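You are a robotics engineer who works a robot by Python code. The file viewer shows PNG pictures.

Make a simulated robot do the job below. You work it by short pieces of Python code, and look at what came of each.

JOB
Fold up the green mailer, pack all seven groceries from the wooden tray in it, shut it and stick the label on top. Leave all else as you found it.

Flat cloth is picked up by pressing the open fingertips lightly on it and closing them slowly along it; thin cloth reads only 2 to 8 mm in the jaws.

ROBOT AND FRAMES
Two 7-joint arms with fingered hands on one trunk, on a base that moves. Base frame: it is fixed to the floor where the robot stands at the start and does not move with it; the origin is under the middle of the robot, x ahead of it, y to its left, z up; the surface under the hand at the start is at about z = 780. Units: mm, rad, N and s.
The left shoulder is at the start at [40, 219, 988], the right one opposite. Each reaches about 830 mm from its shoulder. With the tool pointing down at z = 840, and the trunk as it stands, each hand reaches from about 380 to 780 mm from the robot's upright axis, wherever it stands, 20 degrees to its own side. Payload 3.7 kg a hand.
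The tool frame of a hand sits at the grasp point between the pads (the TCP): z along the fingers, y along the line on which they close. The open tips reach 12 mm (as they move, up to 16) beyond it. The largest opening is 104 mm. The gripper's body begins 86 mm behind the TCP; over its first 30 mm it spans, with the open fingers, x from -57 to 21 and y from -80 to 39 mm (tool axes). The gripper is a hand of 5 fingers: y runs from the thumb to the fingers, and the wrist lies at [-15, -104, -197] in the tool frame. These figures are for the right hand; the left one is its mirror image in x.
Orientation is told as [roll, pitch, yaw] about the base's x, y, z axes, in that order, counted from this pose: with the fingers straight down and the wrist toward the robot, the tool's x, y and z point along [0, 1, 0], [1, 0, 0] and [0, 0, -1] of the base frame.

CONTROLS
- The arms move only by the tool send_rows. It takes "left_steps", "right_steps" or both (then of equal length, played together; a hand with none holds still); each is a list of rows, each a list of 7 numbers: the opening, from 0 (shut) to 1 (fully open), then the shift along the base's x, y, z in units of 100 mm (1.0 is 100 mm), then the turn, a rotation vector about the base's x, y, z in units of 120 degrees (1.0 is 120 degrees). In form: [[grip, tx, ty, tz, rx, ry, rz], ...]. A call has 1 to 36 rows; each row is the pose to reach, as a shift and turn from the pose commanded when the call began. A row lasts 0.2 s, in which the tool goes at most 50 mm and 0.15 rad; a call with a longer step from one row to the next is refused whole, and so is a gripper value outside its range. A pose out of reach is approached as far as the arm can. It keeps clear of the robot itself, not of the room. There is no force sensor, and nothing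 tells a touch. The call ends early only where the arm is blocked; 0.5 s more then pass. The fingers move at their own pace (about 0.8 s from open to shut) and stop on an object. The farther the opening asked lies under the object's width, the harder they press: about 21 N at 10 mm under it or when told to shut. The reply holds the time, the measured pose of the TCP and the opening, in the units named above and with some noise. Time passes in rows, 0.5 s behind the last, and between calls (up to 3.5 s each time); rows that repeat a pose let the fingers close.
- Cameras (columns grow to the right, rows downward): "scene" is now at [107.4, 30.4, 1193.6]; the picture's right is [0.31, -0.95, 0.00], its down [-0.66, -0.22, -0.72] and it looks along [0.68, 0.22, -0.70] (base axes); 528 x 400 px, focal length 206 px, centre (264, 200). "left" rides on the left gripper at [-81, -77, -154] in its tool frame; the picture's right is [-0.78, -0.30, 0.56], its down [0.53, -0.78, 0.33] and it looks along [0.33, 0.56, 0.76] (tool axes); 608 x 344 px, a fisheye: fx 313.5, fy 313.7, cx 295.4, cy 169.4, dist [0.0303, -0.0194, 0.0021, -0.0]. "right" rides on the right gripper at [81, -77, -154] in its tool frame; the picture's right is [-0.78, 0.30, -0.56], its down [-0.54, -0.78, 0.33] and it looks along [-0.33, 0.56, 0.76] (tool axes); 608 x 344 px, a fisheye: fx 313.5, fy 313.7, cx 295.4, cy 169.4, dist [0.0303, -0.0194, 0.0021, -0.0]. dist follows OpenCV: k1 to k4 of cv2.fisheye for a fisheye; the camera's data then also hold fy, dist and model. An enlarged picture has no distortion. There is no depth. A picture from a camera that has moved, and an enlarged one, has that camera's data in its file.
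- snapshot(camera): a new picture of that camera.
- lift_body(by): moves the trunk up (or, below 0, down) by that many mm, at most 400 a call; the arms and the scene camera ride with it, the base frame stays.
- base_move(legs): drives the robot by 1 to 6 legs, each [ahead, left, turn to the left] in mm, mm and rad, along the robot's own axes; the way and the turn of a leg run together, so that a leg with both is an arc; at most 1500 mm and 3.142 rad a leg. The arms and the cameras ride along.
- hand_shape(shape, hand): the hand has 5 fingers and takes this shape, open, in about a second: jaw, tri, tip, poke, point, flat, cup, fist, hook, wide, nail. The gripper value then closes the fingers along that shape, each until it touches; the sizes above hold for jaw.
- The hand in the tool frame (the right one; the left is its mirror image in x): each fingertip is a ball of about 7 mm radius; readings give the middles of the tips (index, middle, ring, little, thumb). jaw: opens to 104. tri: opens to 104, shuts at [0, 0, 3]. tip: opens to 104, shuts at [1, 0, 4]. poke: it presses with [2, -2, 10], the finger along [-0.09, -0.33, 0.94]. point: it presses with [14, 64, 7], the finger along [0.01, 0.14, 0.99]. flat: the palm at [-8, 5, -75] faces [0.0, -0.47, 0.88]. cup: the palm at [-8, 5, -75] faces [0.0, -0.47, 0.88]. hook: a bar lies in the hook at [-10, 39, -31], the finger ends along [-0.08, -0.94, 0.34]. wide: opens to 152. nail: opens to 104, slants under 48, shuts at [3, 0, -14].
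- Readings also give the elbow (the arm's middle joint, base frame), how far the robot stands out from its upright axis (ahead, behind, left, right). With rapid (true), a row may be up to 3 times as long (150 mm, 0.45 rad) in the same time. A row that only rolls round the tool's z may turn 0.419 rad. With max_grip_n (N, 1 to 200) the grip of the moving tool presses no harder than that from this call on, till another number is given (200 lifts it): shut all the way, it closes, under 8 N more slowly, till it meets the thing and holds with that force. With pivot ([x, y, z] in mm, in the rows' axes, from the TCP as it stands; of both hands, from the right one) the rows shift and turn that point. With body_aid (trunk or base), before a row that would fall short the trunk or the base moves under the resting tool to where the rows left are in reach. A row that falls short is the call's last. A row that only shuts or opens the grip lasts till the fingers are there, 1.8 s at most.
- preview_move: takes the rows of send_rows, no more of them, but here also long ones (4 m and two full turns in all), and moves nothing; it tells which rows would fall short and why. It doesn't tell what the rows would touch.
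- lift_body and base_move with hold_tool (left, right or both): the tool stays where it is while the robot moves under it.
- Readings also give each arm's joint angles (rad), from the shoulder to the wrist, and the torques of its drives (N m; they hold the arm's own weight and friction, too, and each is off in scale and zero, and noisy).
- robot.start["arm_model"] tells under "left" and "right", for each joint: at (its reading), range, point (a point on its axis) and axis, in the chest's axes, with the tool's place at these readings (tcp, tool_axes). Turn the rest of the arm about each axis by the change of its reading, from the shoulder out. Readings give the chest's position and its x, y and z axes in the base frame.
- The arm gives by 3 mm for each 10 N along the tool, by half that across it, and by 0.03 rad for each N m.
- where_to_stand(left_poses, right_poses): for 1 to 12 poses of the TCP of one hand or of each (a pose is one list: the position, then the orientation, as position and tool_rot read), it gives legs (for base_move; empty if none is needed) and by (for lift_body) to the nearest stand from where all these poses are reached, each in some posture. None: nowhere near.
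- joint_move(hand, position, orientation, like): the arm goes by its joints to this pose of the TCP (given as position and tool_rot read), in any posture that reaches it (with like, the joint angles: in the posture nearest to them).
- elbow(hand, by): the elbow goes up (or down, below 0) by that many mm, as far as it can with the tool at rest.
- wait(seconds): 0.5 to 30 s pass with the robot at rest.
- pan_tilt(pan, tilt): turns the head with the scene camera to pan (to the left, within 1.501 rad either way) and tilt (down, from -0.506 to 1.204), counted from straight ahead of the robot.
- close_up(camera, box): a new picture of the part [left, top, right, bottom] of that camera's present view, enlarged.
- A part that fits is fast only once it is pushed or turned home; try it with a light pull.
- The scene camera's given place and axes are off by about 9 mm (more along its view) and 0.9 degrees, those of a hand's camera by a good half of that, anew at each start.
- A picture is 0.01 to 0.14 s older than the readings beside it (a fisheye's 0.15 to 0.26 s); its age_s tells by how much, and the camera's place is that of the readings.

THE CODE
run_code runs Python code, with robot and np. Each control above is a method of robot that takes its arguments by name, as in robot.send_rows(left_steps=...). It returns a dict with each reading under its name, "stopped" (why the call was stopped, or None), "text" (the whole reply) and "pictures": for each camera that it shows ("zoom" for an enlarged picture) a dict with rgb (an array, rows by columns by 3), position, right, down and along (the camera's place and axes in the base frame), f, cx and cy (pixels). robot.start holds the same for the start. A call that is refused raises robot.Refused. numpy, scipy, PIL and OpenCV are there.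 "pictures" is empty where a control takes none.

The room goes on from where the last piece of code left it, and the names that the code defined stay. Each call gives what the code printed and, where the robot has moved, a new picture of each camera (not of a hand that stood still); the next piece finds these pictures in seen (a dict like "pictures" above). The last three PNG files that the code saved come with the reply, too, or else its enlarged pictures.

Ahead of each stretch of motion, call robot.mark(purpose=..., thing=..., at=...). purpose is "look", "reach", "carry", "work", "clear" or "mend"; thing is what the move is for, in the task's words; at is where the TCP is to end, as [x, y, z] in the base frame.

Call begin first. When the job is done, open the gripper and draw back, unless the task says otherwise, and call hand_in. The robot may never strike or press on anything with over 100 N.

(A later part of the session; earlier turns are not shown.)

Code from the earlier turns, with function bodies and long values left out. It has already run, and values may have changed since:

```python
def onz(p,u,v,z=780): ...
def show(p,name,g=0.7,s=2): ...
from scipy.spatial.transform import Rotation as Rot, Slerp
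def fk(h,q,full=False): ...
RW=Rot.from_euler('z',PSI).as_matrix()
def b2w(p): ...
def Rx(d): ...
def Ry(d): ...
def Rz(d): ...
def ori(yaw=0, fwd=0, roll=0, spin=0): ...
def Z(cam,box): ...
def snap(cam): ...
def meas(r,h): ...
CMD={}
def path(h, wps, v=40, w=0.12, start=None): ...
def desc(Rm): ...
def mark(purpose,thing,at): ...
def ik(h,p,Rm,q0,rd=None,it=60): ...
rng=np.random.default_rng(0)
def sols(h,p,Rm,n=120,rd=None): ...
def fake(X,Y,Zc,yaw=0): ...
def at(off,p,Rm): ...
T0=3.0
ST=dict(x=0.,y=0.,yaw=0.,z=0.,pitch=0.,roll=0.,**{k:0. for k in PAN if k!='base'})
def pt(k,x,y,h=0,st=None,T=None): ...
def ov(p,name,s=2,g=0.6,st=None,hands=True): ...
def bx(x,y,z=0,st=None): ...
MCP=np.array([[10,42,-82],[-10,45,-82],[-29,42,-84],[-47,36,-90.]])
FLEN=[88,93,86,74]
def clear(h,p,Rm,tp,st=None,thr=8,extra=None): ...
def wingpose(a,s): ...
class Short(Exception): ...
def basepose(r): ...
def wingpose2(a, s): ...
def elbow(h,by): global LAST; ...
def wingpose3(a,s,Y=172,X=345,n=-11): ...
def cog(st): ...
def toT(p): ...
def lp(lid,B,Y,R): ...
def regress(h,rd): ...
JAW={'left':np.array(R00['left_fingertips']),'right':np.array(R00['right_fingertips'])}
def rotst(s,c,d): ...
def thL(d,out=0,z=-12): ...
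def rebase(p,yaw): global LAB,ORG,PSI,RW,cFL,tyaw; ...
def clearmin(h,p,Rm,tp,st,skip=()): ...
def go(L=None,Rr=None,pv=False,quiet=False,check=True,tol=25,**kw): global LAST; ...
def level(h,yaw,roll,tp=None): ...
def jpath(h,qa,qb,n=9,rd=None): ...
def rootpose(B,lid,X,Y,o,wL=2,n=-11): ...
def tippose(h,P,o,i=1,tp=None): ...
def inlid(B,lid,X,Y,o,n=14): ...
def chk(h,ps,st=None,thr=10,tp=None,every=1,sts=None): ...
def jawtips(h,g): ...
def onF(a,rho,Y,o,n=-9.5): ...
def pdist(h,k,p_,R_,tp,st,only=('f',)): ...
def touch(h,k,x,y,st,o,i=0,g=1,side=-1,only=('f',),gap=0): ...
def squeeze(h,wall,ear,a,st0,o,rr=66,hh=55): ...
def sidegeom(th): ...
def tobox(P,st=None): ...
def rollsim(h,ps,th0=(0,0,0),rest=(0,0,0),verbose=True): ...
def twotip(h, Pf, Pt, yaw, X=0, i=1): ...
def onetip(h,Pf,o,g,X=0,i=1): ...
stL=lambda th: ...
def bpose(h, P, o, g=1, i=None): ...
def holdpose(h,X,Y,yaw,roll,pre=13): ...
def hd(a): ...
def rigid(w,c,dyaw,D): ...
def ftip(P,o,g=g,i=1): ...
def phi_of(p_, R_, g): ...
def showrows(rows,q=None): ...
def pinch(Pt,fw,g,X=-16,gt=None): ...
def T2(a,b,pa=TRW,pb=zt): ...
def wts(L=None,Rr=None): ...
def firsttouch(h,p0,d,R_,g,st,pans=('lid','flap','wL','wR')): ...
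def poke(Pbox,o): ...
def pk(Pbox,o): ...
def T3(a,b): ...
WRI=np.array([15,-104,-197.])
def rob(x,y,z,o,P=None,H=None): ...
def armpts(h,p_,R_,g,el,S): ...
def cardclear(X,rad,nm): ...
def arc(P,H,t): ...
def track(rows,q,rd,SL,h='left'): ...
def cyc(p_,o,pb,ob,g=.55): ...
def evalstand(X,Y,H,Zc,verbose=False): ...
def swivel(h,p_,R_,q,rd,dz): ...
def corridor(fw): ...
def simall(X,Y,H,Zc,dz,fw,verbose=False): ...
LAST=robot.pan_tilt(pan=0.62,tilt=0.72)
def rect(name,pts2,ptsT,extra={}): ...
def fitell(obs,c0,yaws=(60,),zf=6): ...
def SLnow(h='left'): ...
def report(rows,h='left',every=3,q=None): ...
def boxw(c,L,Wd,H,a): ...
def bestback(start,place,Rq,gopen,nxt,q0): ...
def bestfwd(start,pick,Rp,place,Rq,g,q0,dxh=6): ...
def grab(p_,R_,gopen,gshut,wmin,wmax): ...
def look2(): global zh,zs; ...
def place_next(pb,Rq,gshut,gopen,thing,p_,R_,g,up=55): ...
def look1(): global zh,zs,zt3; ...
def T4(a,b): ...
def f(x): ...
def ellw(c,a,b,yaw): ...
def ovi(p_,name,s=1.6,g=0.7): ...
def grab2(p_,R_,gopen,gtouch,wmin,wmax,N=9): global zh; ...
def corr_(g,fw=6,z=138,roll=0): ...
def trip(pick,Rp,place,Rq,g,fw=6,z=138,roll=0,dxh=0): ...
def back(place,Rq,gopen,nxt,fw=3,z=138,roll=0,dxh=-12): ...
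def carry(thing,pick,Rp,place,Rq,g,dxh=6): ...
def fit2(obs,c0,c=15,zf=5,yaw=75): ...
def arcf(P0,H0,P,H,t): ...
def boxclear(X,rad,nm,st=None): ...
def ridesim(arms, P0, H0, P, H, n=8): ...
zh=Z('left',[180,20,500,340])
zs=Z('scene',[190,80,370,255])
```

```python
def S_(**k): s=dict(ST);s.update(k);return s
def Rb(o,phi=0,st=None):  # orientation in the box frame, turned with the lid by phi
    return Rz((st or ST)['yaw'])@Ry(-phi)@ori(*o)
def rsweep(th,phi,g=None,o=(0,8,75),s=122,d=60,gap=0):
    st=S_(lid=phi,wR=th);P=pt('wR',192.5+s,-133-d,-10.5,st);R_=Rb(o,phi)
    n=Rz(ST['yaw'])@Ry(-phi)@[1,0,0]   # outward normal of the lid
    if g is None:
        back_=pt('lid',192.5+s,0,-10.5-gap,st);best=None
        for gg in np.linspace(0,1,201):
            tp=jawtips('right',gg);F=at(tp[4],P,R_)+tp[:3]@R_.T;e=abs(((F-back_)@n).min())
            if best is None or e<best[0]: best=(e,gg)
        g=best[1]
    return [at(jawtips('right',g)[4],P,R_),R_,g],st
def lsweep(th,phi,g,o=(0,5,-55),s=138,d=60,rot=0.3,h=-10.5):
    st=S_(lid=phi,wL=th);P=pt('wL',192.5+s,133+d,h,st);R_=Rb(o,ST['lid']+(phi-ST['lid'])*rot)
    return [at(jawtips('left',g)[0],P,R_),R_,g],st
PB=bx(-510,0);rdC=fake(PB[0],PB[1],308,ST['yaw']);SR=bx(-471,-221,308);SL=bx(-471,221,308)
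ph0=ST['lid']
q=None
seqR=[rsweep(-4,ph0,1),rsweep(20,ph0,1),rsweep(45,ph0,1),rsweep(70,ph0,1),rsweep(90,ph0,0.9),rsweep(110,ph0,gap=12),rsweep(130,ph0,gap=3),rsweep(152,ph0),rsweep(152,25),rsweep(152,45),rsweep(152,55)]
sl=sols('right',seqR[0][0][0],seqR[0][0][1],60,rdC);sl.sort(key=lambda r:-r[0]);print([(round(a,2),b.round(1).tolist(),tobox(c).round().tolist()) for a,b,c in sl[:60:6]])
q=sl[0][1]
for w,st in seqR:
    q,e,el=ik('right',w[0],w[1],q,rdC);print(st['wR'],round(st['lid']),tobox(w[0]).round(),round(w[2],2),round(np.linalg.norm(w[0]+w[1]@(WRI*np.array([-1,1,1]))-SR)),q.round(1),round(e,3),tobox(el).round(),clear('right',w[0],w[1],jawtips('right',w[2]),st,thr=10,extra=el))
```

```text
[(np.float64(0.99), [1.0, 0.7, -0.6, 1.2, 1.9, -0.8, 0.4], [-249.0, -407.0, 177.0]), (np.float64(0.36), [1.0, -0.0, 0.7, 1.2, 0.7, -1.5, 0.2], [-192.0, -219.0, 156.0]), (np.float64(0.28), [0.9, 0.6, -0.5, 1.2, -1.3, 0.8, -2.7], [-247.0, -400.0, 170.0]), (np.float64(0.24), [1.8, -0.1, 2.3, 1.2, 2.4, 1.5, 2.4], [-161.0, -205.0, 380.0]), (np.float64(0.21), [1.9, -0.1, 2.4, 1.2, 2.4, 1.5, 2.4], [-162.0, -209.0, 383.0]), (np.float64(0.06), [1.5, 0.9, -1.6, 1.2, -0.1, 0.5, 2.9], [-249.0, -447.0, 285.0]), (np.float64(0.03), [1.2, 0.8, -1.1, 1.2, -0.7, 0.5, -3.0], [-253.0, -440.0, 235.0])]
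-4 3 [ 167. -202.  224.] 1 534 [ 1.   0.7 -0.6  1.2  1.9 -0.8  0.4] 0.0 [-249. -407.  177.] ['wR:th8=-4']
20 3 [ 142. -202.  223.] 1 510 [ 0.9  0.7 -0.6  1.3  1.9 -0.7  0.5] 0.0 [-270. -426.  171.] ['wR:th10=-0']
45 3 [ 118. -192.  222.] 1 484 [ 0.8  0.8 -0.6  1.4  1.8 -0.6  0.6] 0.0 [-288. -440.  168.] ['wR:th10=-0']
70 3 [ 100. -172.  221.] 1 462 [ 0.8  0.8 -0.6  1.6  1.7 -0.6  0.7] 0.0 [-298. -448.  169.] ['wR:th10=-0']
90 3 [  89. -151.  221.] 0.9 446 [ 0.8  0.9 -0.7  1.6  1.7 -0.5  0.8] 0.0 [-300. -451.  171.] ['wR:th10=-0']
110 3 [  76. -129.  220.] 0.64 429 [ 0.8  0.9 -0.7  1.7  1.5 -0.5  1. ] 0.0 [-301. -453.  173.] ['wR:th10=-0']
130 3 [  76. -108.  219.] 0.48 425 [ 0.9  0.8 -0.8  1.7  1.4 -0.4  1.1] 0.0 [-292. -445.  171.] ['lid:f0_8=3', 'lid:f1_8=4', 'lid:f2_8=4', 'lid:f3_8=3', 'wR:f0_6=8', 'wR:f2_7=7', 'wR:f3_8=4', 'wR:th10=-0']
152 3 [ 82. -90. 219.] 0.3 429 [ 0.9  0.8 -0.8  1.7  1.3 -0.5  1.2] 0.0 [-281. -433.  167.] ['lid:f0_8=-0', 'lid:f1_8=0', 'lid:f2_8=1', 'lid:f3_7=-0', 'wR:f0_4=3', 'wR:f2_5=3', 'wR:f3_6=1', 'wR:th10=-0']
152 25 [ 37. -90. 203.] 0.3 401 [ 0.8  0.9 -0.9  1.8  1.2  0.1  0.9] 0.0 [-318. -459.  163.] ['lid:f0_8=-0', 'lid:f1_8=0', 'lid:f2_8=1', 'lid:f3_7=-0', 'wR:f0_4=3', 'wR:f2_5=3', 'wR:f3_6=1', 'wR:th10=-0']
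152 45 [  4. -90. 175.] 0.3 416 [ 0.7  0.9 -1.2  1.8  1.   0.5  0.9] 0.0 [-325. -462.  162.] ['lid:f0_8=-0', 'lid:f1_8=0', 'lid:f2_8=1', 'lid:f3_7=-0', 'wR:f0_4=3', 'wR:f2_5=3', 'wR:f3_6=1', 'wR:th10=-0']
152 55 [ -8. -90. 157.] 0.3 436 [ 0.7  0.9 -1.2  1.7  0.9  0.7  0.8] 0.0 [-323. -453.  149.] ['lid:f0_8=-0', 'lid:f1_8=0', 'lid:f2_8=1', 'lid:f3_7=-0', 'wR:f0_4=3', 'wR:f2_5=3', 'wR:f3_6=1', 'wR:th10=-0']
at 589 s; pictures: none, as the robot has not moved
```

```python
def lpinch(g,o=(0,0,-55),s=138,d=58,back=0):
    st=S_();R_=Rb(o,st['lid']);P=pt('wL',192.5+s,133+d,-1.5,st);tp=jawtips('left',0)[0]*[1,0,1]
    return [at(tp,P,R_)-R_[:,2]*back,R_,g],st
def lflap(al,phi,g=None,fw=40,yb=5,l=50,gap=0,hd_=0):
    st=S_(lid=phi,flap=al,wL=90,wR=100);P=pt('flap',378+l,yb,-10.5,st);R_=Rb((hd_,fw,0))
    n=Rz(ST['yaw'])@Ry(-phi)@[1,0,0]
    if g is None:
        back_=pt('lid',300,0,-10.5-gap,st);best=None
        for gg in np.linspace(0,1,201):
            tp=jawtips('left',gg);F=at(tp[4],P,R_)+tp[:3]@R_.T;e=abs(((F-back_)@n).min())
            if best is None or e<best[0]: best=(e,gg)
        g=best[1]
    return [at(jawtips('left',g)[4],P,R_),R_,g],st
seqL=[lpinch(0.5,back=70),lpinch(0.5),lpinch(0.0),lsweep(2,ph0,0.9),lsweep(25,ph0,1),lsweep(50,ph0,1),lsweep(75,ph0,1),lsweep(100,ph0,1),lsweep(100,25,1),lsweep(100,45,1),
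 lflap(-12,45,1),lflap(20,45,1),lflap(50,45,1),lflap(80,45,0.9),lflap(106,45),lflap(106,60),lflap(104,73)]
q=np.array([0.8,1.0,-0.6,2.0,0.8,-1.5,1.0]);prev=[*rob(480,330,215,(12,4,-4),PB[:2],ST['yaw']),0.45]
for w,st in seqL:
    for x in path('left',[w],start=prev): q,e,el=ik('left',x[0],x[1],q,rdC)
    prev=w
    print(round(st['wL']),round(st['lid']),round(st['flap']),tobox(w[0]).round(),round(w[2],2),round(np.linalg.norm(w[0]+w[1]@WRI-SL)),q.round(1),round(e,3),tobox(el).round(),clear('left',w[0],w[1],jawtips('left',w[2]),st,thr=12,extra=el))
print()
q=LAST['right_joint angles'];st0=[*rob(232,-545,55,(-16,38,0),PB[:2],ST['yaw']),1]
w0=rsweep(-14,ph0,1)[0]
for x in path('right',[(bx(-230,-490,150),Rb((-5,35,10)),1),(bx(-20,-390,215),Rb((0,20,50)),1),(w0[0]+Rz(ST['yaw'])@[-5,-75,5],w0[1],1),w0],start=st0):
    q,e,el=ik('right',x[0],x[1],q,rdC);A=armpts('right',*x,el,SR);print(tobox(x[0]).round(),q.round(1),round(e,3),tobox(el).round(),cardclear(*A),boxclear(*A))
```

```text
2 3 4 [ 91. 255. 271.] 0.5 500 [ 1.   0.7 -0.3  1.4  1.5 -1.3  0.5] 0.0 [-260.  428.  199.] []
2 3 4 [ 93. 198. 231.] 0.5 479 [ 0.9  0.7 -0.3  1.5  1.4 -1.2  0.6] 0.0 [-261.  412.  170.] []
2 3 4 [ 93. 198. 231.] 0.0 479 [ 0.9  0.7 -0.3  1.5  1.4 -1.2  0.6] 0.0 [-261.  412.  170.] ['wL:f0_8=-2', 'wL:f1_8=-1', 'wL:f2_8=0', 'wL:f3_8=12', 'wL:th10=-2']
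2 3 4 [ 50. 195. 226.] 0.9 418 [ 0.7  0.8 -0.3  1.8  1.3 -1.1  0.8] 0.0 [-306.  438.  151.] ['wL:f0_8=0', 'wL:f1_8=2', 'wL:f2_8=2']
25 3 4 [ 20. 193. 224.] 1 389 [ 0.6  0.8 -0.2  1.9  1.3 -1.1  0.9] 0.0 [-328.  451.  147.] ['wL:f0_8=0', 'wL:f1_8=5', 'wL:f2_8=10']
50 3 4 [ -3. 180. 223.] 1 364 [ 0.6  0.9 -0.2  2.   1.3 -1.   1. ] 0.0 [-341.  456.  145.] ['wL:f0_8=0', 'wL:f1_8=8']
75 3 4 [-18. 159. 223.] 1 342 [ 0.6  0.9 -0.2  2.1  1.2 -1.1  1. ] 0.0 [-342.  454.  141.] ['wL:f0_8=0', 'wL:f1_8=9']
100 3 4 [-23. 133. 223.] 1 331 [ 0.6  0.8 -0.3  2.1  1.2 -1.1  1.1] 0.0 [-331.  444.  136.] ['wL:f0_8=0', 'wL:f1_8=8']
100 25 4 [-68. 133. 182.] 1 283 [ 0.2  0.9 -0.2  2.3  1.  -0.9  1.1] 0.0 [-401.  458.  114.] ['wL:f0_8=0', 'wL:f1_8=9']
100 45 4 [-94. 133. 132.] 1 273 [-0.1  0.9 -0.1  2.3  0.9 -0.6  0.9] 0.0 [-464.  455.   98.] ['wL:f0_8=0', 'wL:f1_8=9']
90 45 -12 [ -4.   5. 316.] 1 342 [ 1.2  0.1 -0.9  2.1  0.  -1.9  0.9] 0.0 [-167.  246.  218.] ['flap:th10=-0']
90 45 20 [-26.   5. 299.] 1 321 [ 1.2  0.1 -1.   2.2 -0.  -2.   1. ] 0.009 [-171.  245.  206.] ['flap:th10=-0']
90 45 50 [-35.   5. 275.] 1 309 [ 1.1  0.1 -1.   2.2 -0.1 -2.   1. ] 0.011 [-180.  248.  185.] ['flap:th10=-0']
90 45 80 [-35.   5. 245.] 0.9 306 [ 1.1  0.2 -1.1  2.2 -0.2 -1.9  1. ] 0.0 [-189.  258.  167.] ['flap:th10=-0']
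90 45 106 [-40.   5. 211.] 0.42 301 [ 1.   0.2 -1.1  2.3 -0.2 -1.9  1.1] 0.0 [-202.  269.  147.] ['lid:f0_8=-1', 'lid:f1_8=-0', 'lid:f2_8=0', 'lid:f3_8=5', 'flap:f0_8=4', 'flap:f1_8=5', 'flap:f2_8=2', 'flap:f3_8=6', 'flap:th10=-0']
90 60 106 [-58.   5. 168.] 0.46 294 [ 0.9  0.3 -1.2  2.3 -0.3 -1.9  1.1] 0.0 [-221.  280.  123.] ['lid:f0_8=-1', 'lid:f1_8=-0', 'lid:f2_8=1', 'lid:f3_8=7', 'flap:f3_8=9', 'flap:th10=-0']
90 73 104 [-63.   5. 129.] 0.54 300 [ 0.8  0.3 -1.3  2.3 -0.4 -1.8  1.2] 0.0 [-237.  292.  107.] ['F:th10=7', 'lid:f0_8=-0', 'lid:f1_8=0', 'lid:f2_8=3', 'lid:f3_8=11', 'flap:th10=-0']

[-262. -527.   87.] [ 1.4  2.4 -2.   2.2  1.3  0.3  0. ] 0.001 [-699. -439.  344.] (30, 'f2_8') (375, 'RO:upper')
[-246. -508.  118.] [ 1.2  2.4 -1.9  2.3  1.3  0.3  0.2] 0.001 [-682. -447.  382.] (41, 'f2_8') (375, 'RO:upper')
[-230. -490.  150.] [ 1.   2.4 -1.7  2.3  1.2  0.3  0.5] 0.001 [-661. -449.  421.] (55, 'f3_8') (362, 'RO:f0_8')
[-200. -476.  159.] [ 0.9  2.3 -1.5  2.3  1.2  0.3  0.6] 0.0 [-633. -465.  430.] (49, 'f3_8') (346, 'RO:th10')
[-170. -461.  169.] [ 0.8  2.3 -1.4  2.2  1.2  0.3  0.8] 0.001 [-602. -479.  439.] (52, 'f3_5') (321, 'RO:th10')
[-140. -447.  178.] [ 0.6  2.2 -1.2  2.2  1.2  0.3  1. ] 0.001 [-568. -489.  449.] (53, 'f3_1') (293, 'wR:f0_8')
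[-110. -433.  187.] [ 0.5  2.2 -1.   2.1  1.1  0.3  1.3] 0.0 [-533. -495.  457.] (52, 'palm') (264, 'wR:f0_8')
[ -80. -419.  196.] [ 0.3  2.1 -0.8  2.   1.   0.4  1.5] 0.0 [-498. -498.  462.] (61, 'palm') (236, 'wR:f0_8')
[ -50. -404.  206.] [ 0.1  2.1 -0.6  1.9  1.   0.4  1.7] 0.0 [-463. -498.  463.] (73, 'palm') (209, 'wR:f0_8')
[ -20. -390.  215.] [-0.1  2.1 -0.4  1.8  1.   0.5  1.9] 0.0 [-429. -495.  463.] (65, 'wrist') (185, 'wR:f0_8')
[  12. -371.  217.] [-0.4  2.1 -0.2  1.7  0.9  0.5  1.9] 0.0 [-396. -494.  452.] (50, 'fore') (158, 'wR:f0_8')
[  44. -351.  220.] [-0.6  2.2 -0.   1.6  1.   0.6  2. ] 0.0 [-360. -487.  443.] (46, 'fore') (136, 'wR:f0_8')
[  76. -332.  222.] [-0.8  2.2  0.1  1.5  1.   0.6  2.1] 0.0 [-324. -473.  434.] (57, 'fore') (118, 'wR:th10')
[ 108. -313.  224.] [-0.9  2.3  0.2  1.3  1.1  0.7  2.2] 0.0 [-288. -454.  422.] (73, 'fore') (86, 'wR:th10')
[ 140. -293.  227.] [-1.1  2.4  0.3  1.2  1.1  0.8  2.3] 0.0 [-253. -431.  405.] (93, 'fore') (59, 'wR:th10')
[ 172. -274.  229.] [-1.1  2.5  0.2  0.9  1.3  1.   2.4] 0.166 [-225. -398.  405.] (120, 'fore') (44, 'wR:th10')
[ 174. -236.  227.] [-1.1  2.5  0.3  1.   1.3  0.9  2.3] 0.146 [-224. -396.  406.] (142, 'fore') (16, 'wR:th10')
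[ 177. -199.  224.] [-1.1  2.5  0.4  1.1  1.3  0.8  2.2] 0.168 [-224. -395.  407.] (163, 'fore') (13, 'wR:th8')
at 589 s; pictures: none, as the robot has not moved
```

```python
def selfm(h,p_,R_,q,sgn,n=40,rd=None):
    out=[];q=np.array(q,float);pv=None
    for i in range(n):
        P,Q,pts,axs=fk(h,q,True);J=np.vstack([np.cross(axs,P-pts).T/300,axs.T]);v=np.linalg.svd(J)[2][-1]
        v=v*np.sign(v[1])*sgn if pv is None else v*np.sign(v@pv);pv=v
        q,e,el=ik(h,p_,R_,q+0.15*v,rd)
        if e>0.005: break
        out.append((q.copy(),el))
    return out
pR,RR=meas(LAST,'right');p0,h0=basepose(LAST);torob=lambda X:Rz(h0).T@(X-p0)
for q,el in selfm('right',pR,RR,LAST['right_joint angles'],-1,22)[::2]: print(q.round(2),torob(el).round())
print(torob(b2w(LAST['right_elbow'])).round())
for via in [[(250,-450,70,(0,45,0)),(330,-330,130,(5,45,20)),(420,-330,215,(0,20,60))],[(280,-420,100,(15,50,10)),(420,-330,215,(0,20,60))],[(330,-400,60,(10,60,20)),(420,-330,215,(0,20,60))]]:
    q=LAST['right_joint angles'];print()
    for x in path('right',[(*rob(*v),1) for v in via]):
        q,e,el=ik('right',x[0],x[1],q)
    print(q.round(1),round(e,3),torob(el).round())
```

```text
[ 1.4  2.4 -2.2  2.1  1.4  0.4 -0.2] [-190. -440.  329.]
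[ 1.2  2.3 -2.2  2.1  1.5  0.6 -0.2] [-161. -462.  365.]
[ 1.1  2.2 -2.1  2.1  1.6  0.8 -0.2] [-126. -480.  394.]
[ 0.8  2.2 -2.   2.1  1.7  0.9 -0.2] [ -88. -493.  415.]
[ 0.6  2.1 -1.9  2.1  1.7  1.1 -0.2] [ -51. -502.  429.]
[ 0.4  2.1 -1.8  2.1  1.8  1.2 -0.1] [ -15. -508.  436.]
[ 0.1  2.1 -1.7  2.1  1.8  1.3 -0.1] [  19. -511.  440.]
[-0.1  2.  -1.5  2.1  1.9  1.4 -0.1] [  52. -512.  439.]
[-0.3  2.1 -1.4  2.1  1.9  1.5 -0. ] [  85. -510.  435.]
[-0.6  2.1 -1.3  2.1  2.   1.6  0. ] [ 119. -506.  427.]
[-0.8  2.1 -1.2  2.1  2.   1.8  0.1] [ 153. -499.  414.]
[-198. -429.  318.]

[ 1.2  1.9 -1.4  2.1  2.8 -0.2 -0.2] 0.0 [ -26. -531.  337.]

[ 0.5  2.  -0.9  2.1  0.8  0.3  1.9] 0.0 [  -1. -520.  412.]

[ 0.5  2.  -0.9  2.1  0.8  0.3  1.9] 0.001 [  -4. -522.  405.]
at 589 s; pictures: none, as the robot has not moved
```

```python
def runq(h,ps,q,rd=None):
    em=0
    for x in ps: q,e,el=ik(h,x[0],x[1],q,rd);em=max(em,e)
    return q,em,el
for v in [(380,-380,200,(0,25,40)),(420,-330,215,(0,20,60)),(400,-400,215,(0,40,20))]:
    ps=path('right',[(*rob(*v),1)]);q,em,el=runq('right',ps,LAST['right_joint angles']);print(v,len(ps),q.round(1),round(em,3),torob(el).round())
    for sg in (1,-1):
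        o=selfm('right',ps[-1][0],ps[-1][1],q,sg,36)
        print('  ',sg,[(a.round(1).tolist(),torob(b).round().tolist()) for a,b in o[3::8]])
go(Rr=path('right',[(*rob(400,-400,215,(0,40,20)),1)]),pv=True);
```

```text
(380, -380, 200, (0, 25, 40)) 7 [ 0.5  2.2 -1.1  2.2  1.1  0.3  1.3] 0.001 [ -38. -490.  462.]
   1 [([0.2, 2.3, -0.9, 2.2, 1.4, 0.6, 1.1], [13.0, -462.0, 517.0]), ([-0.2, 2.5, -0.9, 2.2, 1.6, 0.9, 1.1], [92.0, -415.0, 558.0]), ([-0.2, 2.5, -0.9, 2.2, 1.6, 0.9, 1.1], [92.0, -415.0, 558.0]), ([-0.2, 2.5, -0.9, 2.2, 1.6, 0.9, 1.1], [92.0, -415.0, 558.0]), ([-0.2, 2.5, -0.9, 2.2, 1.6, 0.9, 1.1], [92.0, -415.0, 558.0])]
   -1 [([0.8, 2.1, -1.2, 2.2, 0.7, 0.2, 1.7], [-59.0, -500.0, 427.0]), ([1.0, 2.1, -1.3, 2.2, -0.1, 0.1, 2.5], [-73.0, -507.0, 391.0]), ([1.2, 2.1, -1.4, 2.2, -0.6, 0.2, 3.0], [-80.0, -510.0, 368.0]), ([1.2, 2.1, -1.4, 2.2, -0.6, 0.2, 3.0], [-80.0, -510.0, 368.0]), ([1.2, 2.1, -1.4, 2.2, -0.6, 0.2, 3.0], [-80.0, -510.0, 368.0])]
(420, -330, 215, (0, 20, 60)) 10 [ 0.4  2.  -0.8  2.1  1.   0.4  1.7] 0.001 [   9. -514.  430.]
   1 [([0.0, 2.2, -0.7, 2.1, 1.3, 0.6, 1.5], [48.0, -487.0, 484.0]), ([-0.4, 2.5, -0.7, 2.1, 1.6, 1.1, 1.4], [143.0, -412.0, 543.0]), ([-0.4, 2.5, -0.7, 2.1, 1.6, 1.1, 1.4], [143.0, -412.0, 543.0]), ([-0.4, 2.5, -0.7, 2.1, 1.6, 1.1, 1.4], [143.0, -412.0, 543.0]), ([-0.4, 2.5, -0.7, 2.1, 1.6, 1.1, 1.4], [143.0, -412.0, 543.0])]
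   -1 [([0.6, 1.9, -1.0, 2.1, 0.6, 0.3, 2.1], [-8.0, -524.0, 395.0]), ([1.1, 1.9, -1.3, 2.1, -0.1, 0.2, 2.8], [-23.0, -530.0, 350.0]), ([1.2, 1.9, -1.4, 2.1, -0.4, 0.2, 3.0], [-26.0, -531.0, 338.0]), ([1.2, 1.9, -1.4, 2.1, -0.4, 0.2, 3.0], [-26.0, -531.0, 338.0]), ([1.2, 1.9, -1.4, 2.1, -0.4, 0.2, 3.0], [-26.0, -531.0, 338.0])]
(400, -400, 215, (0, 40, 20)) 7 [ 1.   2.1 -1.3  2.4  2.6  0.3 -0.5] 0.001 [ -72. -506.  397.]
   1 [([0.7, 2.1, -1.1, 2.4, 2.2, 0.4, -0.1], [-53.0, -497.0, 440.0]), ([-0.1, 2.5, -0.9, 2.4, 2.0, 0.9, 0.4], [66.0, -426.0, 553.0]), ([-0.1, 2.5, -0.9, 2.4, 2.0, 1.0, 0.4], [84.0, -414.0, 560.0]), ([-0.1, 2.5, -0.9, 2.4, 2.0, 1.0, 0.4], [84.0, -414.0, 560.0]), ([-0.1, 2.5, -0.9, 2.4, 2.0, 1.0, 0.4], [84.0, -414.0, 560.0])]
   -1 [([1.1, 2.1, -1.4, 2.4, 2.8, 0.2, -0.8], [-80.0, -509.0, 373.0]), ([1.1, 2.1, -1.4, 2.4, 2.8, 0.2, -0.8], [-80.0, -509.0, 373.0]), ([1.1, 2.1, -1.4, 2.4, 2.8, 0.2, -0.8], [-80.0, -509.0, 373.0]), ([1.1, 2.1, -1.4, 2.4, 2.8, 0.2, -0.8], [-80.0, -509.0, 373.0]), ([1.1, 2.1, -1.4, 2.4, 2.8, 0.2, -0.8], [-80.0, -509.0, 373.0])]
7 rows every row is in reach
at 589 s; pictures: scene
```

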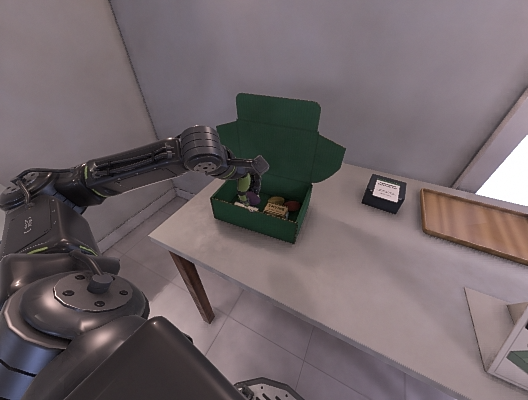

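```python
def fkW(h,q,rd=None):
    rd=rd or LAST;C=np.array(rd['chest axes']).T;P,Q,pts,axs=fk(h,q,True)
    return b2w(C@P+rd['chest position']),RW.T@C@Q
q0=np.array(LAST['right_joint angles'])
tgt=rob(400,-330,215,(0,15,65));sl=sols('right',*tgt,40);sl.sort(key=lambda r:-r[0]);print([(round(a,2),b.round(1).tolist(),torob(c).round().tolist()) for a,b,c in sl[:4]])
qt=sl[0][1]
ps=[[*fkW('right',q0+(qt-q0)*t),1] for t in np.linspace(0,1,13)[1:]];q=q0
for x in ps:
    q,e,el=ik('right',x[0],x[1],q);print(torob(x[0]).round(),desc(Rz(-h0)@x[1]).round(),q.round(1),round(e,3),torob(el).round())
```

```text
[(np.float64(0.41), [1.9, 1.9, -2.0, 2.1, 2.4, -0.5, 0.2], [-43.0, -526.0, 274.0]), (np.float64(0.41), [0.1, 0.5, 0.8, 2.1, -1.6, 1.5, -2.5], [81.0, -392.0, 47.0]), (np.float64(0.41), [-0.6, 1.1, 0.8, 2.1, 2.0, -0.8, 0.5], [-32.0, -503.0, 184.0]), (np.float64(0.41), [-0.1, 0.7, 0.7, 2.1, 1.6, -1.3, 0.7], [40.0, -429.0, 71.0])]
[ 251. -538.   56.] [-16.  37.   6.] [ 1.5  2.4 -2.2  2.1  1.4  0.3 -0.1] 0.0 [-190. -441.  305.]
[ 272. -529.   59.] [-16.  35.  12.] [ 1.6  2.4 -2.2  2.1  1.5  0.2 -0.1] 0.0 [-179. -452.  298.]
[ 293. -517.   64.] [-15.  34.  17.] [ 1.6  2.3 -2.1  2.1  1.6  0.1 -0. ] 0.0 [-166. -463.  294.]
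[ 312. -503.   71.] [-14.  32.  23.] [ 1.6  2.3 -2.1  2.1  1.7  0.1  0. ] 0.0 [-152. -474.  292.]
[ 331. -486.   81.] [-14.  30.  29.] [ 1.7  2.2 -2.1  2.1  1.7 -0.   0.1] 0.001 [-141. -481.  283.]
[ 349. -468.   93.] [-12.  28.  34.] [ 1.8  2.2 -2.1  2.1  1.8 -0.1  0.1] 0.0 [-131. -485.  267.]
[ 364. -447.  107.] [-11.  26.  40.] [ 1.8  2.2 -2.1  2.1  1.8 -0.2  0.2] 0.0 [-118. -492.  260.]
[ 377. -425.  125.] [-9. 24. 45.] [ 1.9  2.1 -2.1  2.1  1.9 -0.3  0.2] 0.0 [-104. -499.  256.]
[ 388. -402.  144.] [-7. 22. 51.] [ 1.9  2.1 -2.1  2.1  2.  -0.3  0.2] 0.0 [ -89. -506.  253.]
[ 395. -378.  166.] [-5. 20. 56.] [ 2.   2.  -2.1  2.1  2.1 -0.4  0.2] 0.0 [ -73. -512.  252.]
[ 399. -354.  190.] [-3. 17. 60.] [ 2.   2.  -2.1  2.1  2.2 -0.5  0.3] 0.0 [ -58. -518.  253.]
[ 400. -330.  215.] [ 0. 15. 65.] [ 2.1  1.9 -2.1  2.1  2.3 -0.5  0.3] 0.0 [ -43. -523.  255.]
at 589 s; pictures: none, as the robot has not moved
```

```python
rR1=path('right',[(*rob(312,-503,75,(-14,32,23)),1,2),(*rob(364,-447,112,(-11,26,40)),1,3),(*rob(395,-378,170,(-5,20,56)),1,3),(*rob(400,-330,215,(0,15,65)),1,2)])
q,em,el=runq('right',rR1,q0);print(q.round(2),em,torob(el).round(),min(cardclear(*armpts('right',*x,el,SLnow('right'))) for x in rR1))
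st0=[*rob(400,-330,215,(0,15,65),PB[:2],ST['yaw']),1]
w0=rsweep(-12,ph0,1)[0]
for x in path('right',[(bx(40,-330,225),Rb((0,12,72)),1),(w0[0]+Rz(ST['yaw'])@[-8,-70,5],w0[1],1),w0]+[w for w,_ in seqR],start=st0):
    q,e,el=ik('right',x[0],x[1],q,rdC);A=armpts('right',*x,el,SR);print(tobox(x[0]).round(),q.round(1),round(e,3),tobox(el).round(),cardclear(*A),boxclear(*A))
```

```text
[ 0.4  2.  -0.9  2.1  0.8  0.5  2. ] 0.0009883347954074266 [   2. -514.  428.] (66, 'f2_8')
[ -72. -330.  218.] [ 0.2  1.9 -0.7  2.   0.7  0.5  2.2] 0.0 [-479. -523.  407.] (97, 'fore') (156, 'wR:f0_8')
[ -35. -330.  220.] [-0.   1.8 -0.3  1.9  0.5  0.5  2.4] 0.001 [-449. -529.  385.] (71, 'fore') (133, 'wR:f0_8')
[   2. -330.  222.] [-0.5  1.8  0.1  1.7  0.5  0.5  2.5] 0.0 [-414. -527.  373.] (51, 'fore') (119, 'wR:f0_8')
[  40. -330.  225.] [-0.8  1.9  0.4  1.6  0.6  0.6  2.4] 0.0 [-373. -515.  378.] (42, 'fore') (114, 'wR:f0_8')
[  72. -315.  226.] [-1.   2.   0.5  1.5  0.7  0.6  2.4] 0.0 [-337. -500.  381.] (53, 'fore') (104, 'wR:f0_8')
[ 104. -300.  227.] [-1.1  2.1  0.6  1.3  0.7  0.7  2.4] 0.0 [-302. -481.  379.] (68, 'fore') (78, 'wR:th10')
[ 135. -285.  228.] [-1.1  2.3  0.5  1.2  1.   0.8  2.3] 0.01 [-263. -447.  388.] (89, 'fore') (53, 'wR:th10')
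[ 167. -270.  229.] [-1.1  2.5  0.2  1.   1.3  1.   2.3] 0.115 [-225. -398.  405.] (121, 'fore') (39, 'wR:th10')
[ 171. -235.  226.] [-1.1  2.5  0.3  1.1  1.3  0.9  2.3] 0.116 [-224. -396.  406.] (143, 'fore') (12, 'wR:th10')
[ 175. -200.  224.] [-1.1  2.5  0.4  1.1  1.3  0.8  2.2] 0.152 [-224. -395.  407.] (163, 'fore') (11, 'wR:th8')
[ 167. -202.  224.] [-1.1  2.5  0.4  1.2  1.3  0.8  2.2] 0.089 [-224. -395.  406.] (161, 'fore') (3, 'wR:th8')
[ 142. -202.  223.] [-1.1  2.5  0.4  1.3  1.3  0.7  2.1] 0.0 [-235. -409.  409.] (154, 'fore') (-1, 'wR:th8')
[ 118. -192.  222.] [-1.   2.4  0.4  1.4  1.4  0.7  2. ] 0.0 [-250. -423.  415.] (155, 'fore') (23, 'wR:th7')
[ 100. -172.  221.] [-1.   2.4  0.5  1.6  1.4  0.6  1.9] 0.0 [-258. -431.  416.] (164, 'fore') (31, 'wR:palm')
[  89. -151.  221.] [-1.   2.4  0.5  1.6  1.5  0.5  1.7] 0.0 [-261. -434.  414.] (174, 'fore') (8, 'wR:palm')
[  76. -129.  220.] [-1.   2.4  0.6  1.7  1.7  0.5  1.6] 0.0 [-261. -436.  411.] (183, 'fore') (-12, 'wR:palm')
[  76. -108.  219.] [-1.1  2.4  0.6  1.7  1.8  0.5  1.4] 0.0 [-253. -429.  410.] (193, 'fore') (-14, 'wR:palm')
[ 82. -90. 219.] [-1.1  2.4  0.6  1.7  1.9  0.5  1.4] 0.0 [-242. -416.  411.] (202, 'fore') (-19, 'wR:palm')
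[ 71. -90. 215.] [-1.1  2.4  0.6  1.8  1.9  0.6  1.2] 0.0 [-243. -421.  403.] (196, 'upper') (-10, 'wR:palm')
[ 60. -90. 211.] [-1.1  2.4  0.6  1.8  1.9  0.7  1.1] 0.001 [-241. -420.  400.] (194, 'upper') (-9, 'wR:f1_2')
[ 48. -90. 207.] [-1.1  2.5  0.5  1.8  1.9  0.9  1.1] 0.001 [-235. -412.  402.] (197, 'upper') (0, 'lid:f1_4')
[ 37. -90. 203.] [-1.1  2.5  0.4  1.8  2.   1.   1. ] 0.001 [-226. -398.  406.] (204, 'upper') (13, 'lid:f1_4')
[ 26. -90. 194.] [-1.1  2.5  0.4  1.8  1.9  1.2  0.9] 0.112 [-224. -396.  406.] (205, 'upper') (25, 'lid:f3_8')
[ 15. -90. 184.] [-1.1  2.5  0.4  1.8  1.9  1.4  0.8] 0.234 [-224. -396.  406.] (204, 'fore') (34, 'lid:f3_8')
[  4. -90. 175.] [-1.1  2.5  0.3  1.8  1.9  1.5  0.7] 0.353 [-224. -396.  406.] (203, 'fore') (44, 'lid:f3_8')
[ -2. -90. 166.] [-1.1  2.5  0.3  1.8  1.8  1.6  0.6] 0.454 [-224. -396.  406.] (202, 'fore') (33, 'RB:th3')
[ -8. -90. 157.] [-1.1  2.5  0.3  1.8  1.8  1.7  0.6] 0.549 [-224. -397.  406.] (200, 'fore') (20, 'RB:th3')
at 589 s; pictures: none, as the robot has not moved
```

```python
qt=np.array([2.05,1.9,-2.1,2.1,2.3,-0.55,0.3])
def jpath(h,qa,qb,n,early=None,g=1):
    out=[]
    for t in np.linspace(0,1,n+1)[1:]:
        tt=np.full(7,t)
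        if early: tt[5]=min(1,1-(1-t)**early)
        out.append([*fkW(h,qa+(qb-qa)*tt),g])
    return out
off=CMD['right'][0]-fkW('right',q0)[0];print(off,Rot.from_matrix(CMD['right'][1]@fkW('right',q0)[1].T).magnitude())
for early in (1,2,3):
    ps=jpath('right',q0,qt,14,early);res=[]
    for k in range(10):
        d=rng.normal(0,6,3);dR=Rot.from_rotvec(rng.normal(0,0.04,3)).as_matrix()
        q,em,el=runq('right',[[x[0]+d*min(1,i/4),Rot.from_rotvec(Rot.from_matrix(dR).as_rotvec()*min(1,i/4)).as_matrix()@x[1],1] for i,x in enumerate(ps)],q0);res.append(round(q[5],1))
    print(early,res,[torob(x[0]).round().tolist() for x in ps[1::3]],[desc(Rz(-h0)@x[1]).round().tolist() for x in ps[1::3]])
```

```text
[ 2.3 -3.7 -0.8] 0.003654176744093771
1 [np.float64(0.5), np.float64(-0.6), np.float64(0.5), np.float64(0.5), np.float64(0.5), np.float64(-0.5), np.float64(0.5), np.float64(0.5), np.float64(-0.6), np.float64(-0.4)] [[268.0, -526.0, 54.0], [321.0, -486.0, 65.0], [364.0, -433.0, 94.0], [391.0, -374.0, 140.0], [396.0, -314.0, 198.0]] [[-15.0, 35.0, 11.0], [-14.0, 30.0, 27.0], [-11.0, 24.0, 41.0], [-8.0, 16.0, 54.0], [-6.0, 6.0, 65.0]]
2 [np.float64(-0.3), np.float64(-0.3), np.float64(0.6), np.float64(0.5), np.float64(-0.4), np.float64(0.4), np.float64(-0.4), np.float64(-0.4), np.float64(0.5), np.float64(0.5)] [[258.0, -518.0, 34.0], [298.0, -465.0, 32.0], [335.0, -409.0, 65.0], [368.0, -358.0, 122.0], [396.0, -314.0, 198.0]] [[-15.0, 29.0, 11.0], [-14.0, 19.0, 26.0], [-12.0, 11.0, 40.0], [-10.0, 6.0, 53.0], [-6.0, 6.0, 65.0]]
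3 [np.float64(-0.4), np.float64(-0.4), np.float64(0.6), np.float64(-0.4), np.float64(0.6), np.float64(-0.5), np.float64(-0.5), np.float64(0.6), np.float64(0.6), np.float64(-0.4)] [[247.0, -510.0, 17.0], [279.0, -452.0, 14.0], [321.0, -400.0, 54.0], [363.0, -355.0, 119.0], [396.0, -314.0, 198.0]] [[-15.0, 24.0, 11.0], [-14.0, 11.0, 26.0], [-13.0, 5.0, 40.0], [-10.0, 4.0, 53.0], [-6.0, 6.0, 65.0]]
at 589 s; pictures: none, as the robot has not moved
```

```python
pb,Rq,_=bpose('left',(56,15,37),(38,9,-6))
rF=path('left',[(pb+[-60,-10,105],Rb((28,7,-5)),0.1),(pb+[-12,-2,65],Rq,0.1),(pb+[0,0,12],Rq,0.1,2),(pb,Rq,0.1,2),(pb,Rq,0.43,3)],v=38)
pl,Rl=rob(505,300,255,(0,0,-45))
rU=path('left',[(pb+[-3,-1,45],Rq,0.43),(pb+[-30,-10,120],Rb((22,6,-14)),0.45),(pl,Rl,0.5)],start=rF[-1],v=40)
q=LAST['left_joint angles']
for x in rF+rU:
    q,e,el=ik('left',x[0],x[1],q);print(tobox(x[0]).round(),q.round(1),round(e,3),clear('left',x[0],x[1],jawtips('left',max(x[2],0.3)),thr=8,extra=el))
ridesim({'left':(pl,Rl,0.5,el,SLnow())},p0,h0,PB[:2],ST['yaw'],n=5)
```

```text
[-93.  -8. 158.] [ 0.8  1.3 -0.5  2.2  0.9 -1.5  1.1] 0.0 []
[-71.  -4. 154.] [ 0.8  1.2 -0.6  2.2  0.8 -1.6  1.1] 0.0 []
[-49.   1. 150.] [ 0.8  1.1 -0.6  2.1  0.8 -1.6  1.2] 0.0 []
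[-27.   5. 146.] [ 0.9  1.1 -0.6  2.   0.7 -1.7  1.2] 0.0 []
[ -5.  10. 142.] [ 0.9  1.  -0.7  1.9  0.6 -1.7  1.3] 0.0 []
[ 20.  12. 122.] [ 0.9  0.9 -0.7  1.8  0.5 -1.7  1.3] 0.0 []
[ 44.  14. 102.] [ 0.9  0.9 -0.8  1.7  0.4 -1.7  1.4] 0.0 []
[50. 14. 76.] [ 0.9  0.8 -0.8  1.7  0.4 -1.6  1.4] 0.0 []
[56. 15. 49.] [ 0.8  0.8 -0.8  1.6  0.3 -1.5  1.4] 0.0 []
[56. 15. 43.] [ 0.8  0.8 -0.8  1.6  0.3 -1.5  1.4] 0.0 []
[56. 15. 37.] [ 0.8  0.8 -0.8  1.6  0.3 -1.5  1.4] 0.0 []
[56. 15. 37.] [ 0.8  0.8 -0.8  1.6  0.3 -1.5  1.4] 0.0 []
[56. 15. 37.] [ 0.8  0.8 -0.8  1.6  0.3 -1.5  1.4] 0.0 []
[56. 15. 37.] [ 0.8  0.8 -0.8  1.6  0.3 -1.5  1.4] 0.0 ['B:f0_4=4', 'lid:f0_3=5']
[54. 15. 60.] [ 0.9  0.8 -0.8  1.6  0.3 -1.6  1.4] 0.0 ['B:f0_5=6', 'lid:f0_4=6']
[53. 14. 82.] [ 0.9  0.8 -0.8  1.7  0.4 -1.6  1.4] 0.0 ['lid:f0_4=6']
[ 44.  12. 107.] [ 0.9  0.9 -0.7  1.7  0.5 -1.6  1.3] 0.0 []
[ 35.  10. 132.] [ 0.9  1.  -0.7  1.8  0.6 -1.5  1.3] 0.0 []
[ 25.   7. 157.] [ 0.9  1.  -0.6  1.8  0.7 -1.5  1.2] 0.0 []
[ 17.  -1. 169.] [ 0.9  1.1 -0.5  1.8  0.8 -1.4  1.1] 0.0 []
[  9.  -8. 182.] [ 0.8  1.1 -0.5  1.8  1.  -1.4  1.1] 0.0 []
[  1. -16. 194.] [ 0.8  1.1 -0.4  1.8  1.1 -1.3  1. ] 0.0 []
[ -7. -24. 206.] [ 0.8  1.1 -0.4  1.8  1.2 -1.3  0.9] 0.0 []
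[-15. -32. 218.] [ 0.8  1.1 -0.4  1.8  1.3 -1.3  0.9] 0.0 []
[-23. -40. 230.] [ 0.8  1.1 -0.3  1.8  1.5 -1.3  0.8] 0.0 []
[-31. -48. 243.] [ 0.8  1.1 -0.3  1.7  1.6 -1.3  0.7] 0.0 []
[-39. -56. 255.] [ 0.8  1.1 -0.3  1.7  1.7 -1.3  0.6] 0.0 []
[-470.0, -326.0] -9 l [75.0, -107.0, 255.0] (519, 'f0_8') (59, 'flap:f1_1')
[-451.0, -280.0] -6 l [83.0, -36.0, 255.0] (592, 'f0_8') (47, 'flap:f1_2')
[-435.0, -233.0] -4 l [88.0, 35.0, 255.0] (665, 'f0_8') (39, 'flap:f1_2')
[-421.0, -185.0] -1 l [89.0, 107.0, 255.0] (724, 'upper') (39, 'wL:f1_4')
[-408.0, -136.0] 2 l [88.0, 179.0, 255.0] (767, 'upper') (51, 'wL:f1_6')
[-399.0, -87.0] 4 l [83.0, 250.0, 255.0] (812, 'upper') (94, 'wL:f0_8')
at 589 s; pictures: none, as the robot has not moved
```

```python
pl,Rl=rob(492,300,250,(0,0,-45))
mark('carry','purple potato',pb);go(L=rF,quiet=True);print(meas(LAST,'left')[0],LAST['left_grip_width'])
rU=path('left',[(pb+[-3,-1,45],Rq,0.43),(pb+[-30,-10,120],Rb((22,6,-14)),0.45),(pl,Rl,0.5)],v=42,w=0.13)
mark('clear','purple potato',pl);go(L=rU)
zh=Z('left',[180,60,470,344]);ov(zh,'h.png',s=1.4,g=0.5)
zs=Z('scene',[200,160,330,255]);ov(zs,'s.png',g=0.5,hands=False)
```

```text
[165.1 -27.2  36.5] 42.9
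t 596.4 stopped None
 left p [  62.5 -102.5  249.8] err [ 0.5  2.7 -0.2] yfr [ -9.3   0.6 -45.1] w 50.3 jaw q [0.72, 1.16, -0.22, 1.74, 1.71, -1.24, 0.62] elb [-251.  150.  225.]
at 596 s; pictures: scene, left, h.png, s.png
```

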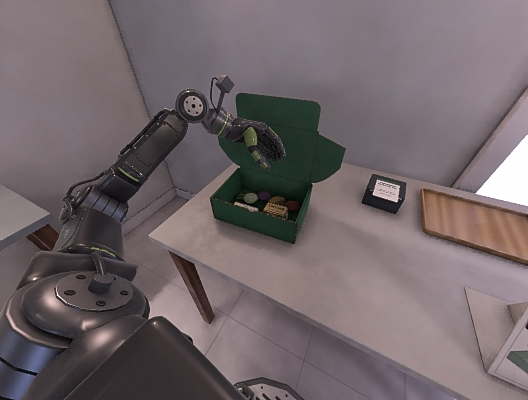

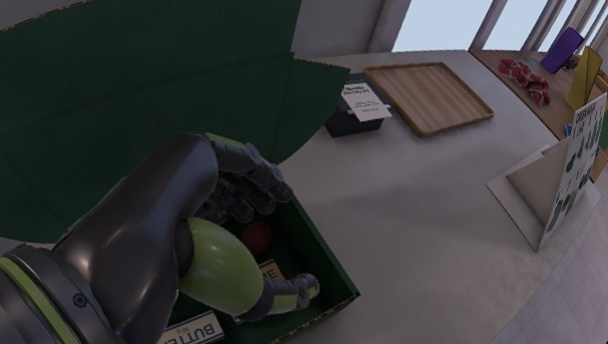

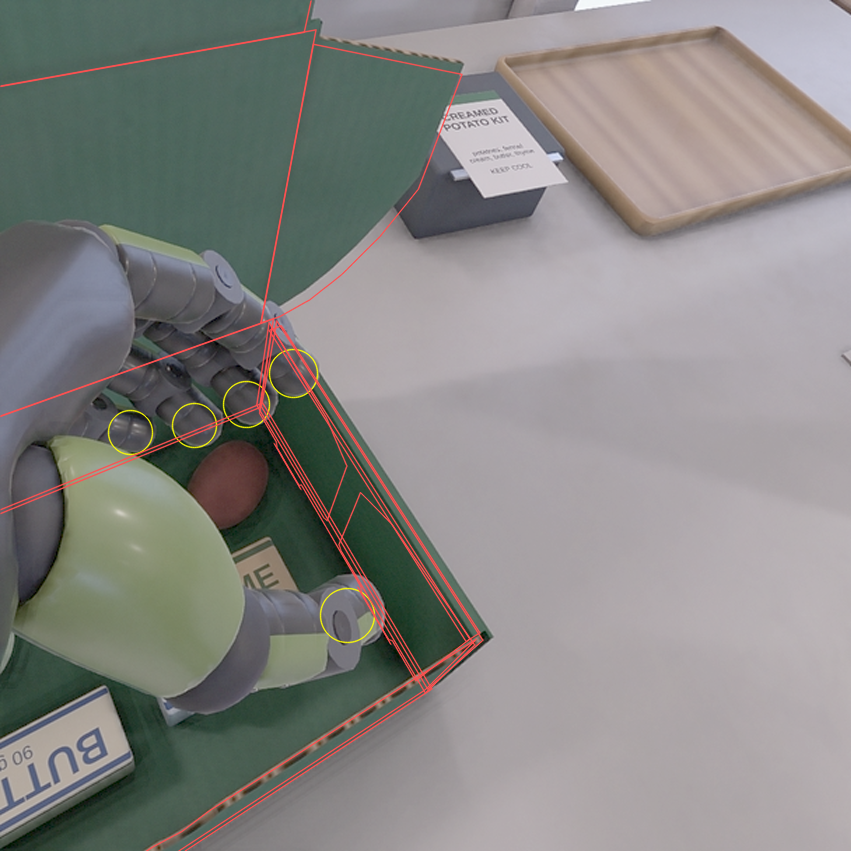

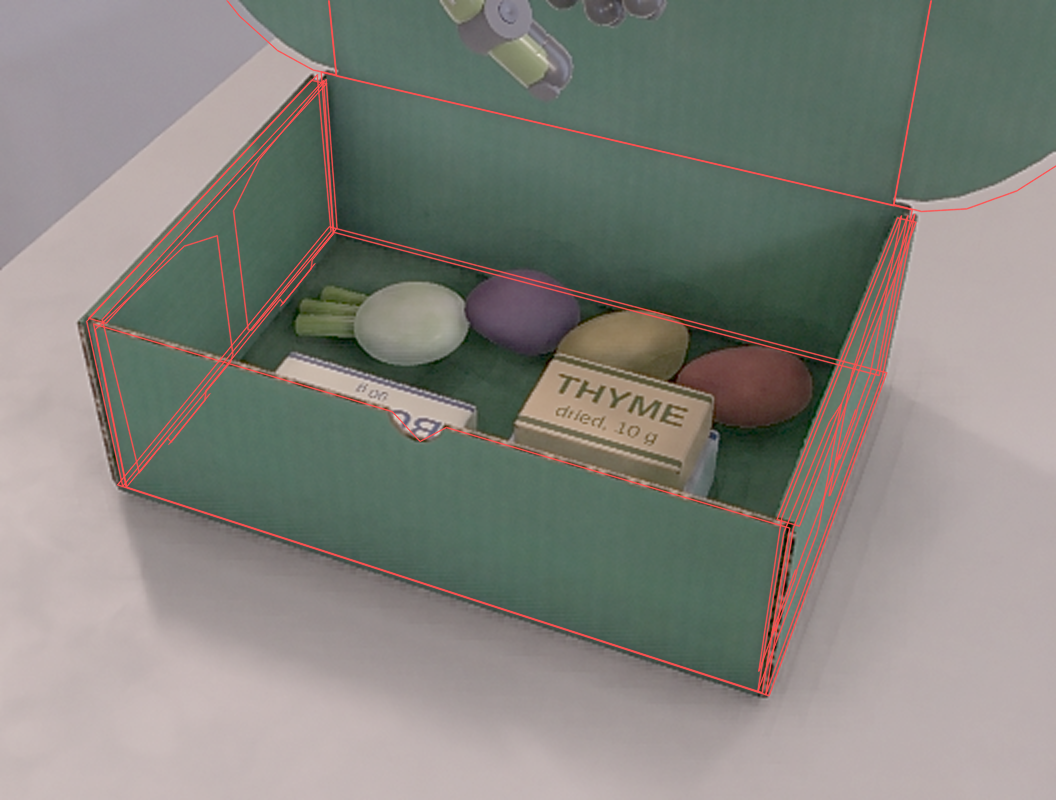

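```python
z2=Z('scene',[0,150,130,290]);show(z2,'s.png',g=0.7,s=1.5)
sc=snap('scene')
for uv in [(52,218),(0,187),(0,245)]: print(onz(sc,*uv,0).round(),onz(sc,*uv,-60).round(),onz(sc,*uv,100).round())
```

```text
[-252.  592.    0.] [-238.  693.  -60.] [-274.  423.  100.]
[-251.  981.    0.] [-238. 1127.  -60.] [-274.  737.  100.]
[-385.  603.    0.] [-387.  706.  -60.] [-382.  432.  100.]
at 596 s; pictures: s.png
```

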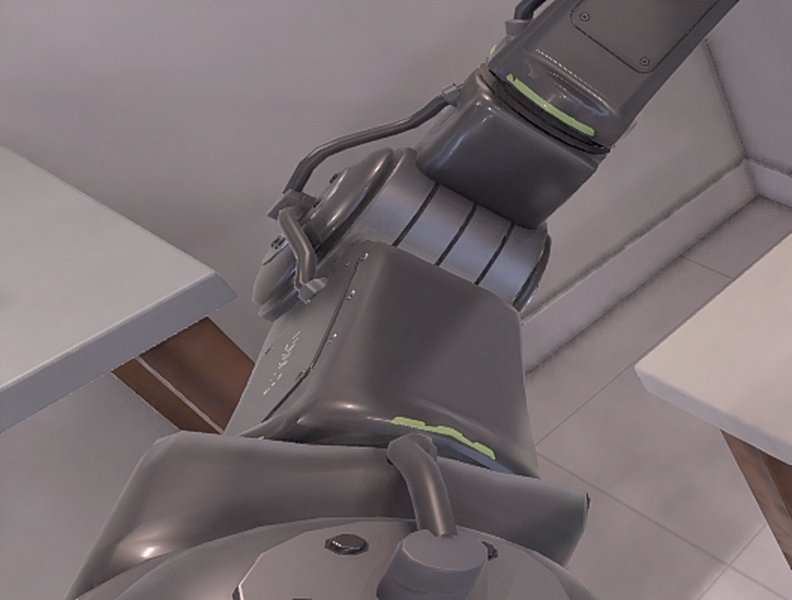

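```python
tgt=rob(370,-335,220,(0,12,68));sl=sols('right',*tgt,60);c=[s for s in sl if s[1][5]<0 and s[1][4]>0];c.sort(key=lambda s:abs(s[1][0]-1.1))
print([(s[1].round(1).tolist(),torob(s[2]).round().tolist()) for s in c[:4]])
qt=c[0][1];w0=rsweep(-12,ph0,1)[0]
print([(torob(x[0]).round().tolist(),cardclear(*armpts('right',*x,ik('right',x[0],x[1],q0+(qt-q0)*t)[2],SLnow('right')))[0]) for t,x in zip(np.linspace(0,1,7)[1:],jpath('right',q0,qt,6))])
q=qt
for x in path('right',[(bx(40,-330,225),Rb((0,10,74)),1),(w0[0]+Rz(ST['yaw'])@[-8,-70,5],w0[1],1),w0]+[w for w,_ in seqR],start=[*rob(370,-335,220,(0,12,68),PB[:2],ST['yaw']),1])[::1]:
    q,e,el=ik('right',x[0],x[1],q,rdC);A=armpts('right',*x,el,SR);print(tobox(x[0]).round(),q.round(1),round(e,3),tobox(el).round(),cardclear(*A))
```

```text
[([0.4, 0.3, 1.0, 2.1, 1.4, -2.0, 0.7], [165.0, -329.0, 39.0]), ([2.3, 2.1, -2.2, 2.1, 2.2, -0.8, 0.4], [-59.0, -504.0, 205.0]), ([-0.2, 0.8, 0.8, 2.1, 1.8, -1.2, 0.6], [0.0, -447.0, 92.0]), ([2.8, 2.3, -2.3, 2.1, 1.9, -1.1, 0.6], [-23.0, -468.0, 121.0])]
[([363.0, -499.0, 127.0], 101), ([457.0, -383.0, 190.0], 33), ([485.0, -271.0, 258.0], 27), ([468.0, -232.0, 316.0], 74), ([434.0, -275.0, 313.0], 87), ([371.0, -335.0, 220.0], 94)]
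[-104. -334.  221.] [ 0.5  0.3  0.9  2.   1.3 -1.9  0.6] 0.0 [-329. -329.   45.] (104, 'fore')
[ -68. -333.  222.] [ 0.5  0.3  0.8  1.9  1.3 -1.9  0.6] 0.0 [-313. -328.   54.] (78, 'fore')
[ -32. -332.  223.] [ 0.6  0.3  0.7  1.8  1.2 -1.8  0.6] 0.0 [-297. -327.   64.] (55, 'fore')
[   4. -331.  224.] [ 0.6  0.3  0.7  1.7  1.2 -1.7  0.5] 0.0 [-280. -327.   77.] (40, 'fore')
[  40. -330.  225.] [ 0.7  0.3  0.6  1.5  1.2 -1.7  0.5] 0.0 [-263. -328.   93.] (37, 'fore')
[  72. -315.  226.] [ 0.8  0.3  0.6  1.4  1.1 -1.6  0.4] 0.0 [-249. -321.  104.] (57, 'fore')
[ 104. -300.  227.] [ 0.8  0.3  0.5  1.3  1.1 -1.6  0.4] 0.0 [-234. -314.  118.] (85, 'fore')
[ 135. -285.  228.] [ 0.9  0.3  0.5  1.2  1.1 -1.5  0.3] 0.0 [-218. -309.  136.] (115, 'fore')
[ 167. -270.  229.] [ 1.   0.2  0.5  1.   1.1 -1.4  0.2] 0.0 [-203. -305.  159.] (144, 'fore')
[ 171. -235.  226.] [ 1.   0.2  0.4  1.1  1.  -1.4  0.3] 0.0 [-203. -284.  148.] (174, 'fore')
[ 175. -200.  224.] [ 0.9  0.1  0.4  1.1  1.  -1.3  0.3] 0.0 [-204. -263.  140.] (205, 'fore')
[ 167. -202.  224.] [ 0.9  0.1  0.4  1.2  1.  -1.3  0.3] 0.001 [-208. -263.  134.] (200, 'fore')
[ 142. -202.  223.] [ 0.9  0.1  0.4  1.3  1.  -1.4  0.4] 0.0 [-222. -259.  114.] (188, 'fore')
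[ 118. -192.  222.] [ 0.8  0.1  0.4  1.4  1.  -1.4  0.4] 0.0 [-235. -249.   96.] (187, 'fore')
[ 100. -172.  221.] [ 0.7  0.   0.4  1.6  1.  -1.4  0.5] 0.0 [-247. -235.   83.] (200, 'fore')
[  89. -151.  221.] [ 0.7 -0.   0.4  1.6  0.9 -1.4  0.5] 0.0 [-255. -221.   74.] (217, 'fore')
[  76. -129.  220.] [ 0.6 -0.1  0.3  1.7  0.9 -1.4  0.5] 0.0 [-265. -206.   66.] (237, 'fore')
[  76. -108.  219.] [ 0.6 -0.1  0.3  1.7  0.9 -1.4  0.6] 0.0 [-269. -193.   64.] (257, 'fore')
[ 82. -90. 219.] [ 0.6 -0.1  0.3  1.7  0.8 -1.4  0.6] 0.0 [-268. -183.   67.] (276, 'fore')
[ 71. -90. 215.] [ 0.6 -0.2  0.3  1.8  0.9 -1.3  0.5] 0.0 [-283. -179.   55.] (275, 'fore')
[ 60. -90. 211.] [ 0.5 -0.2  0.3  1.8  0.9 -1.3  0.3] 0.0 [-299. -174.   45.] (274, 'fore')
[ 48. -90. 207.] [ 0.5 -0.2  0.3  1.8  1.  -1.2  0.2] 0.0 [-313. -171.   37.] (273, 'fore')
[ 37. -90. 203.] [ 0.4 -0.2  0.3  1.8  1.1 -1.2  0.1] 0.0 [-328. -167.   30.] (272, 'fore')
[ 26. -90. 194.] [ 0.4 -0.2  0.3  1.8  1.2 -1.2 -0.1] 0.0 [-343. -163.   23.] (272, 'fore')
[ 15. -90. 184.] [ 0.3 -0.2  0.4  1.8  1.4 -1.1 -0.3] 0.0 [-356. -159.   18.] (273, 'fore')
[  4. -90. 175.] [ 0.3 -0.2  0.4  1.8  1.5 -1.2 -0.5] 0.0 [-367. -155.   15.] (274, 'fore')
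[ -2. -90. 166.] [ 0.3 -0.2  0.4  1.7  1.6 -1.2 -0.6] 0.0 [-371. -153.   14.] (275, 'fore')
[ -8. -90. 157.] [ 0.3 -0.2  0.4  1.7  1.7 -1.2 -0.8] 0.0 [-373. -151.   14.] (277, 'fore')
at 596 s; pictures: none, as the robot has not moved
```

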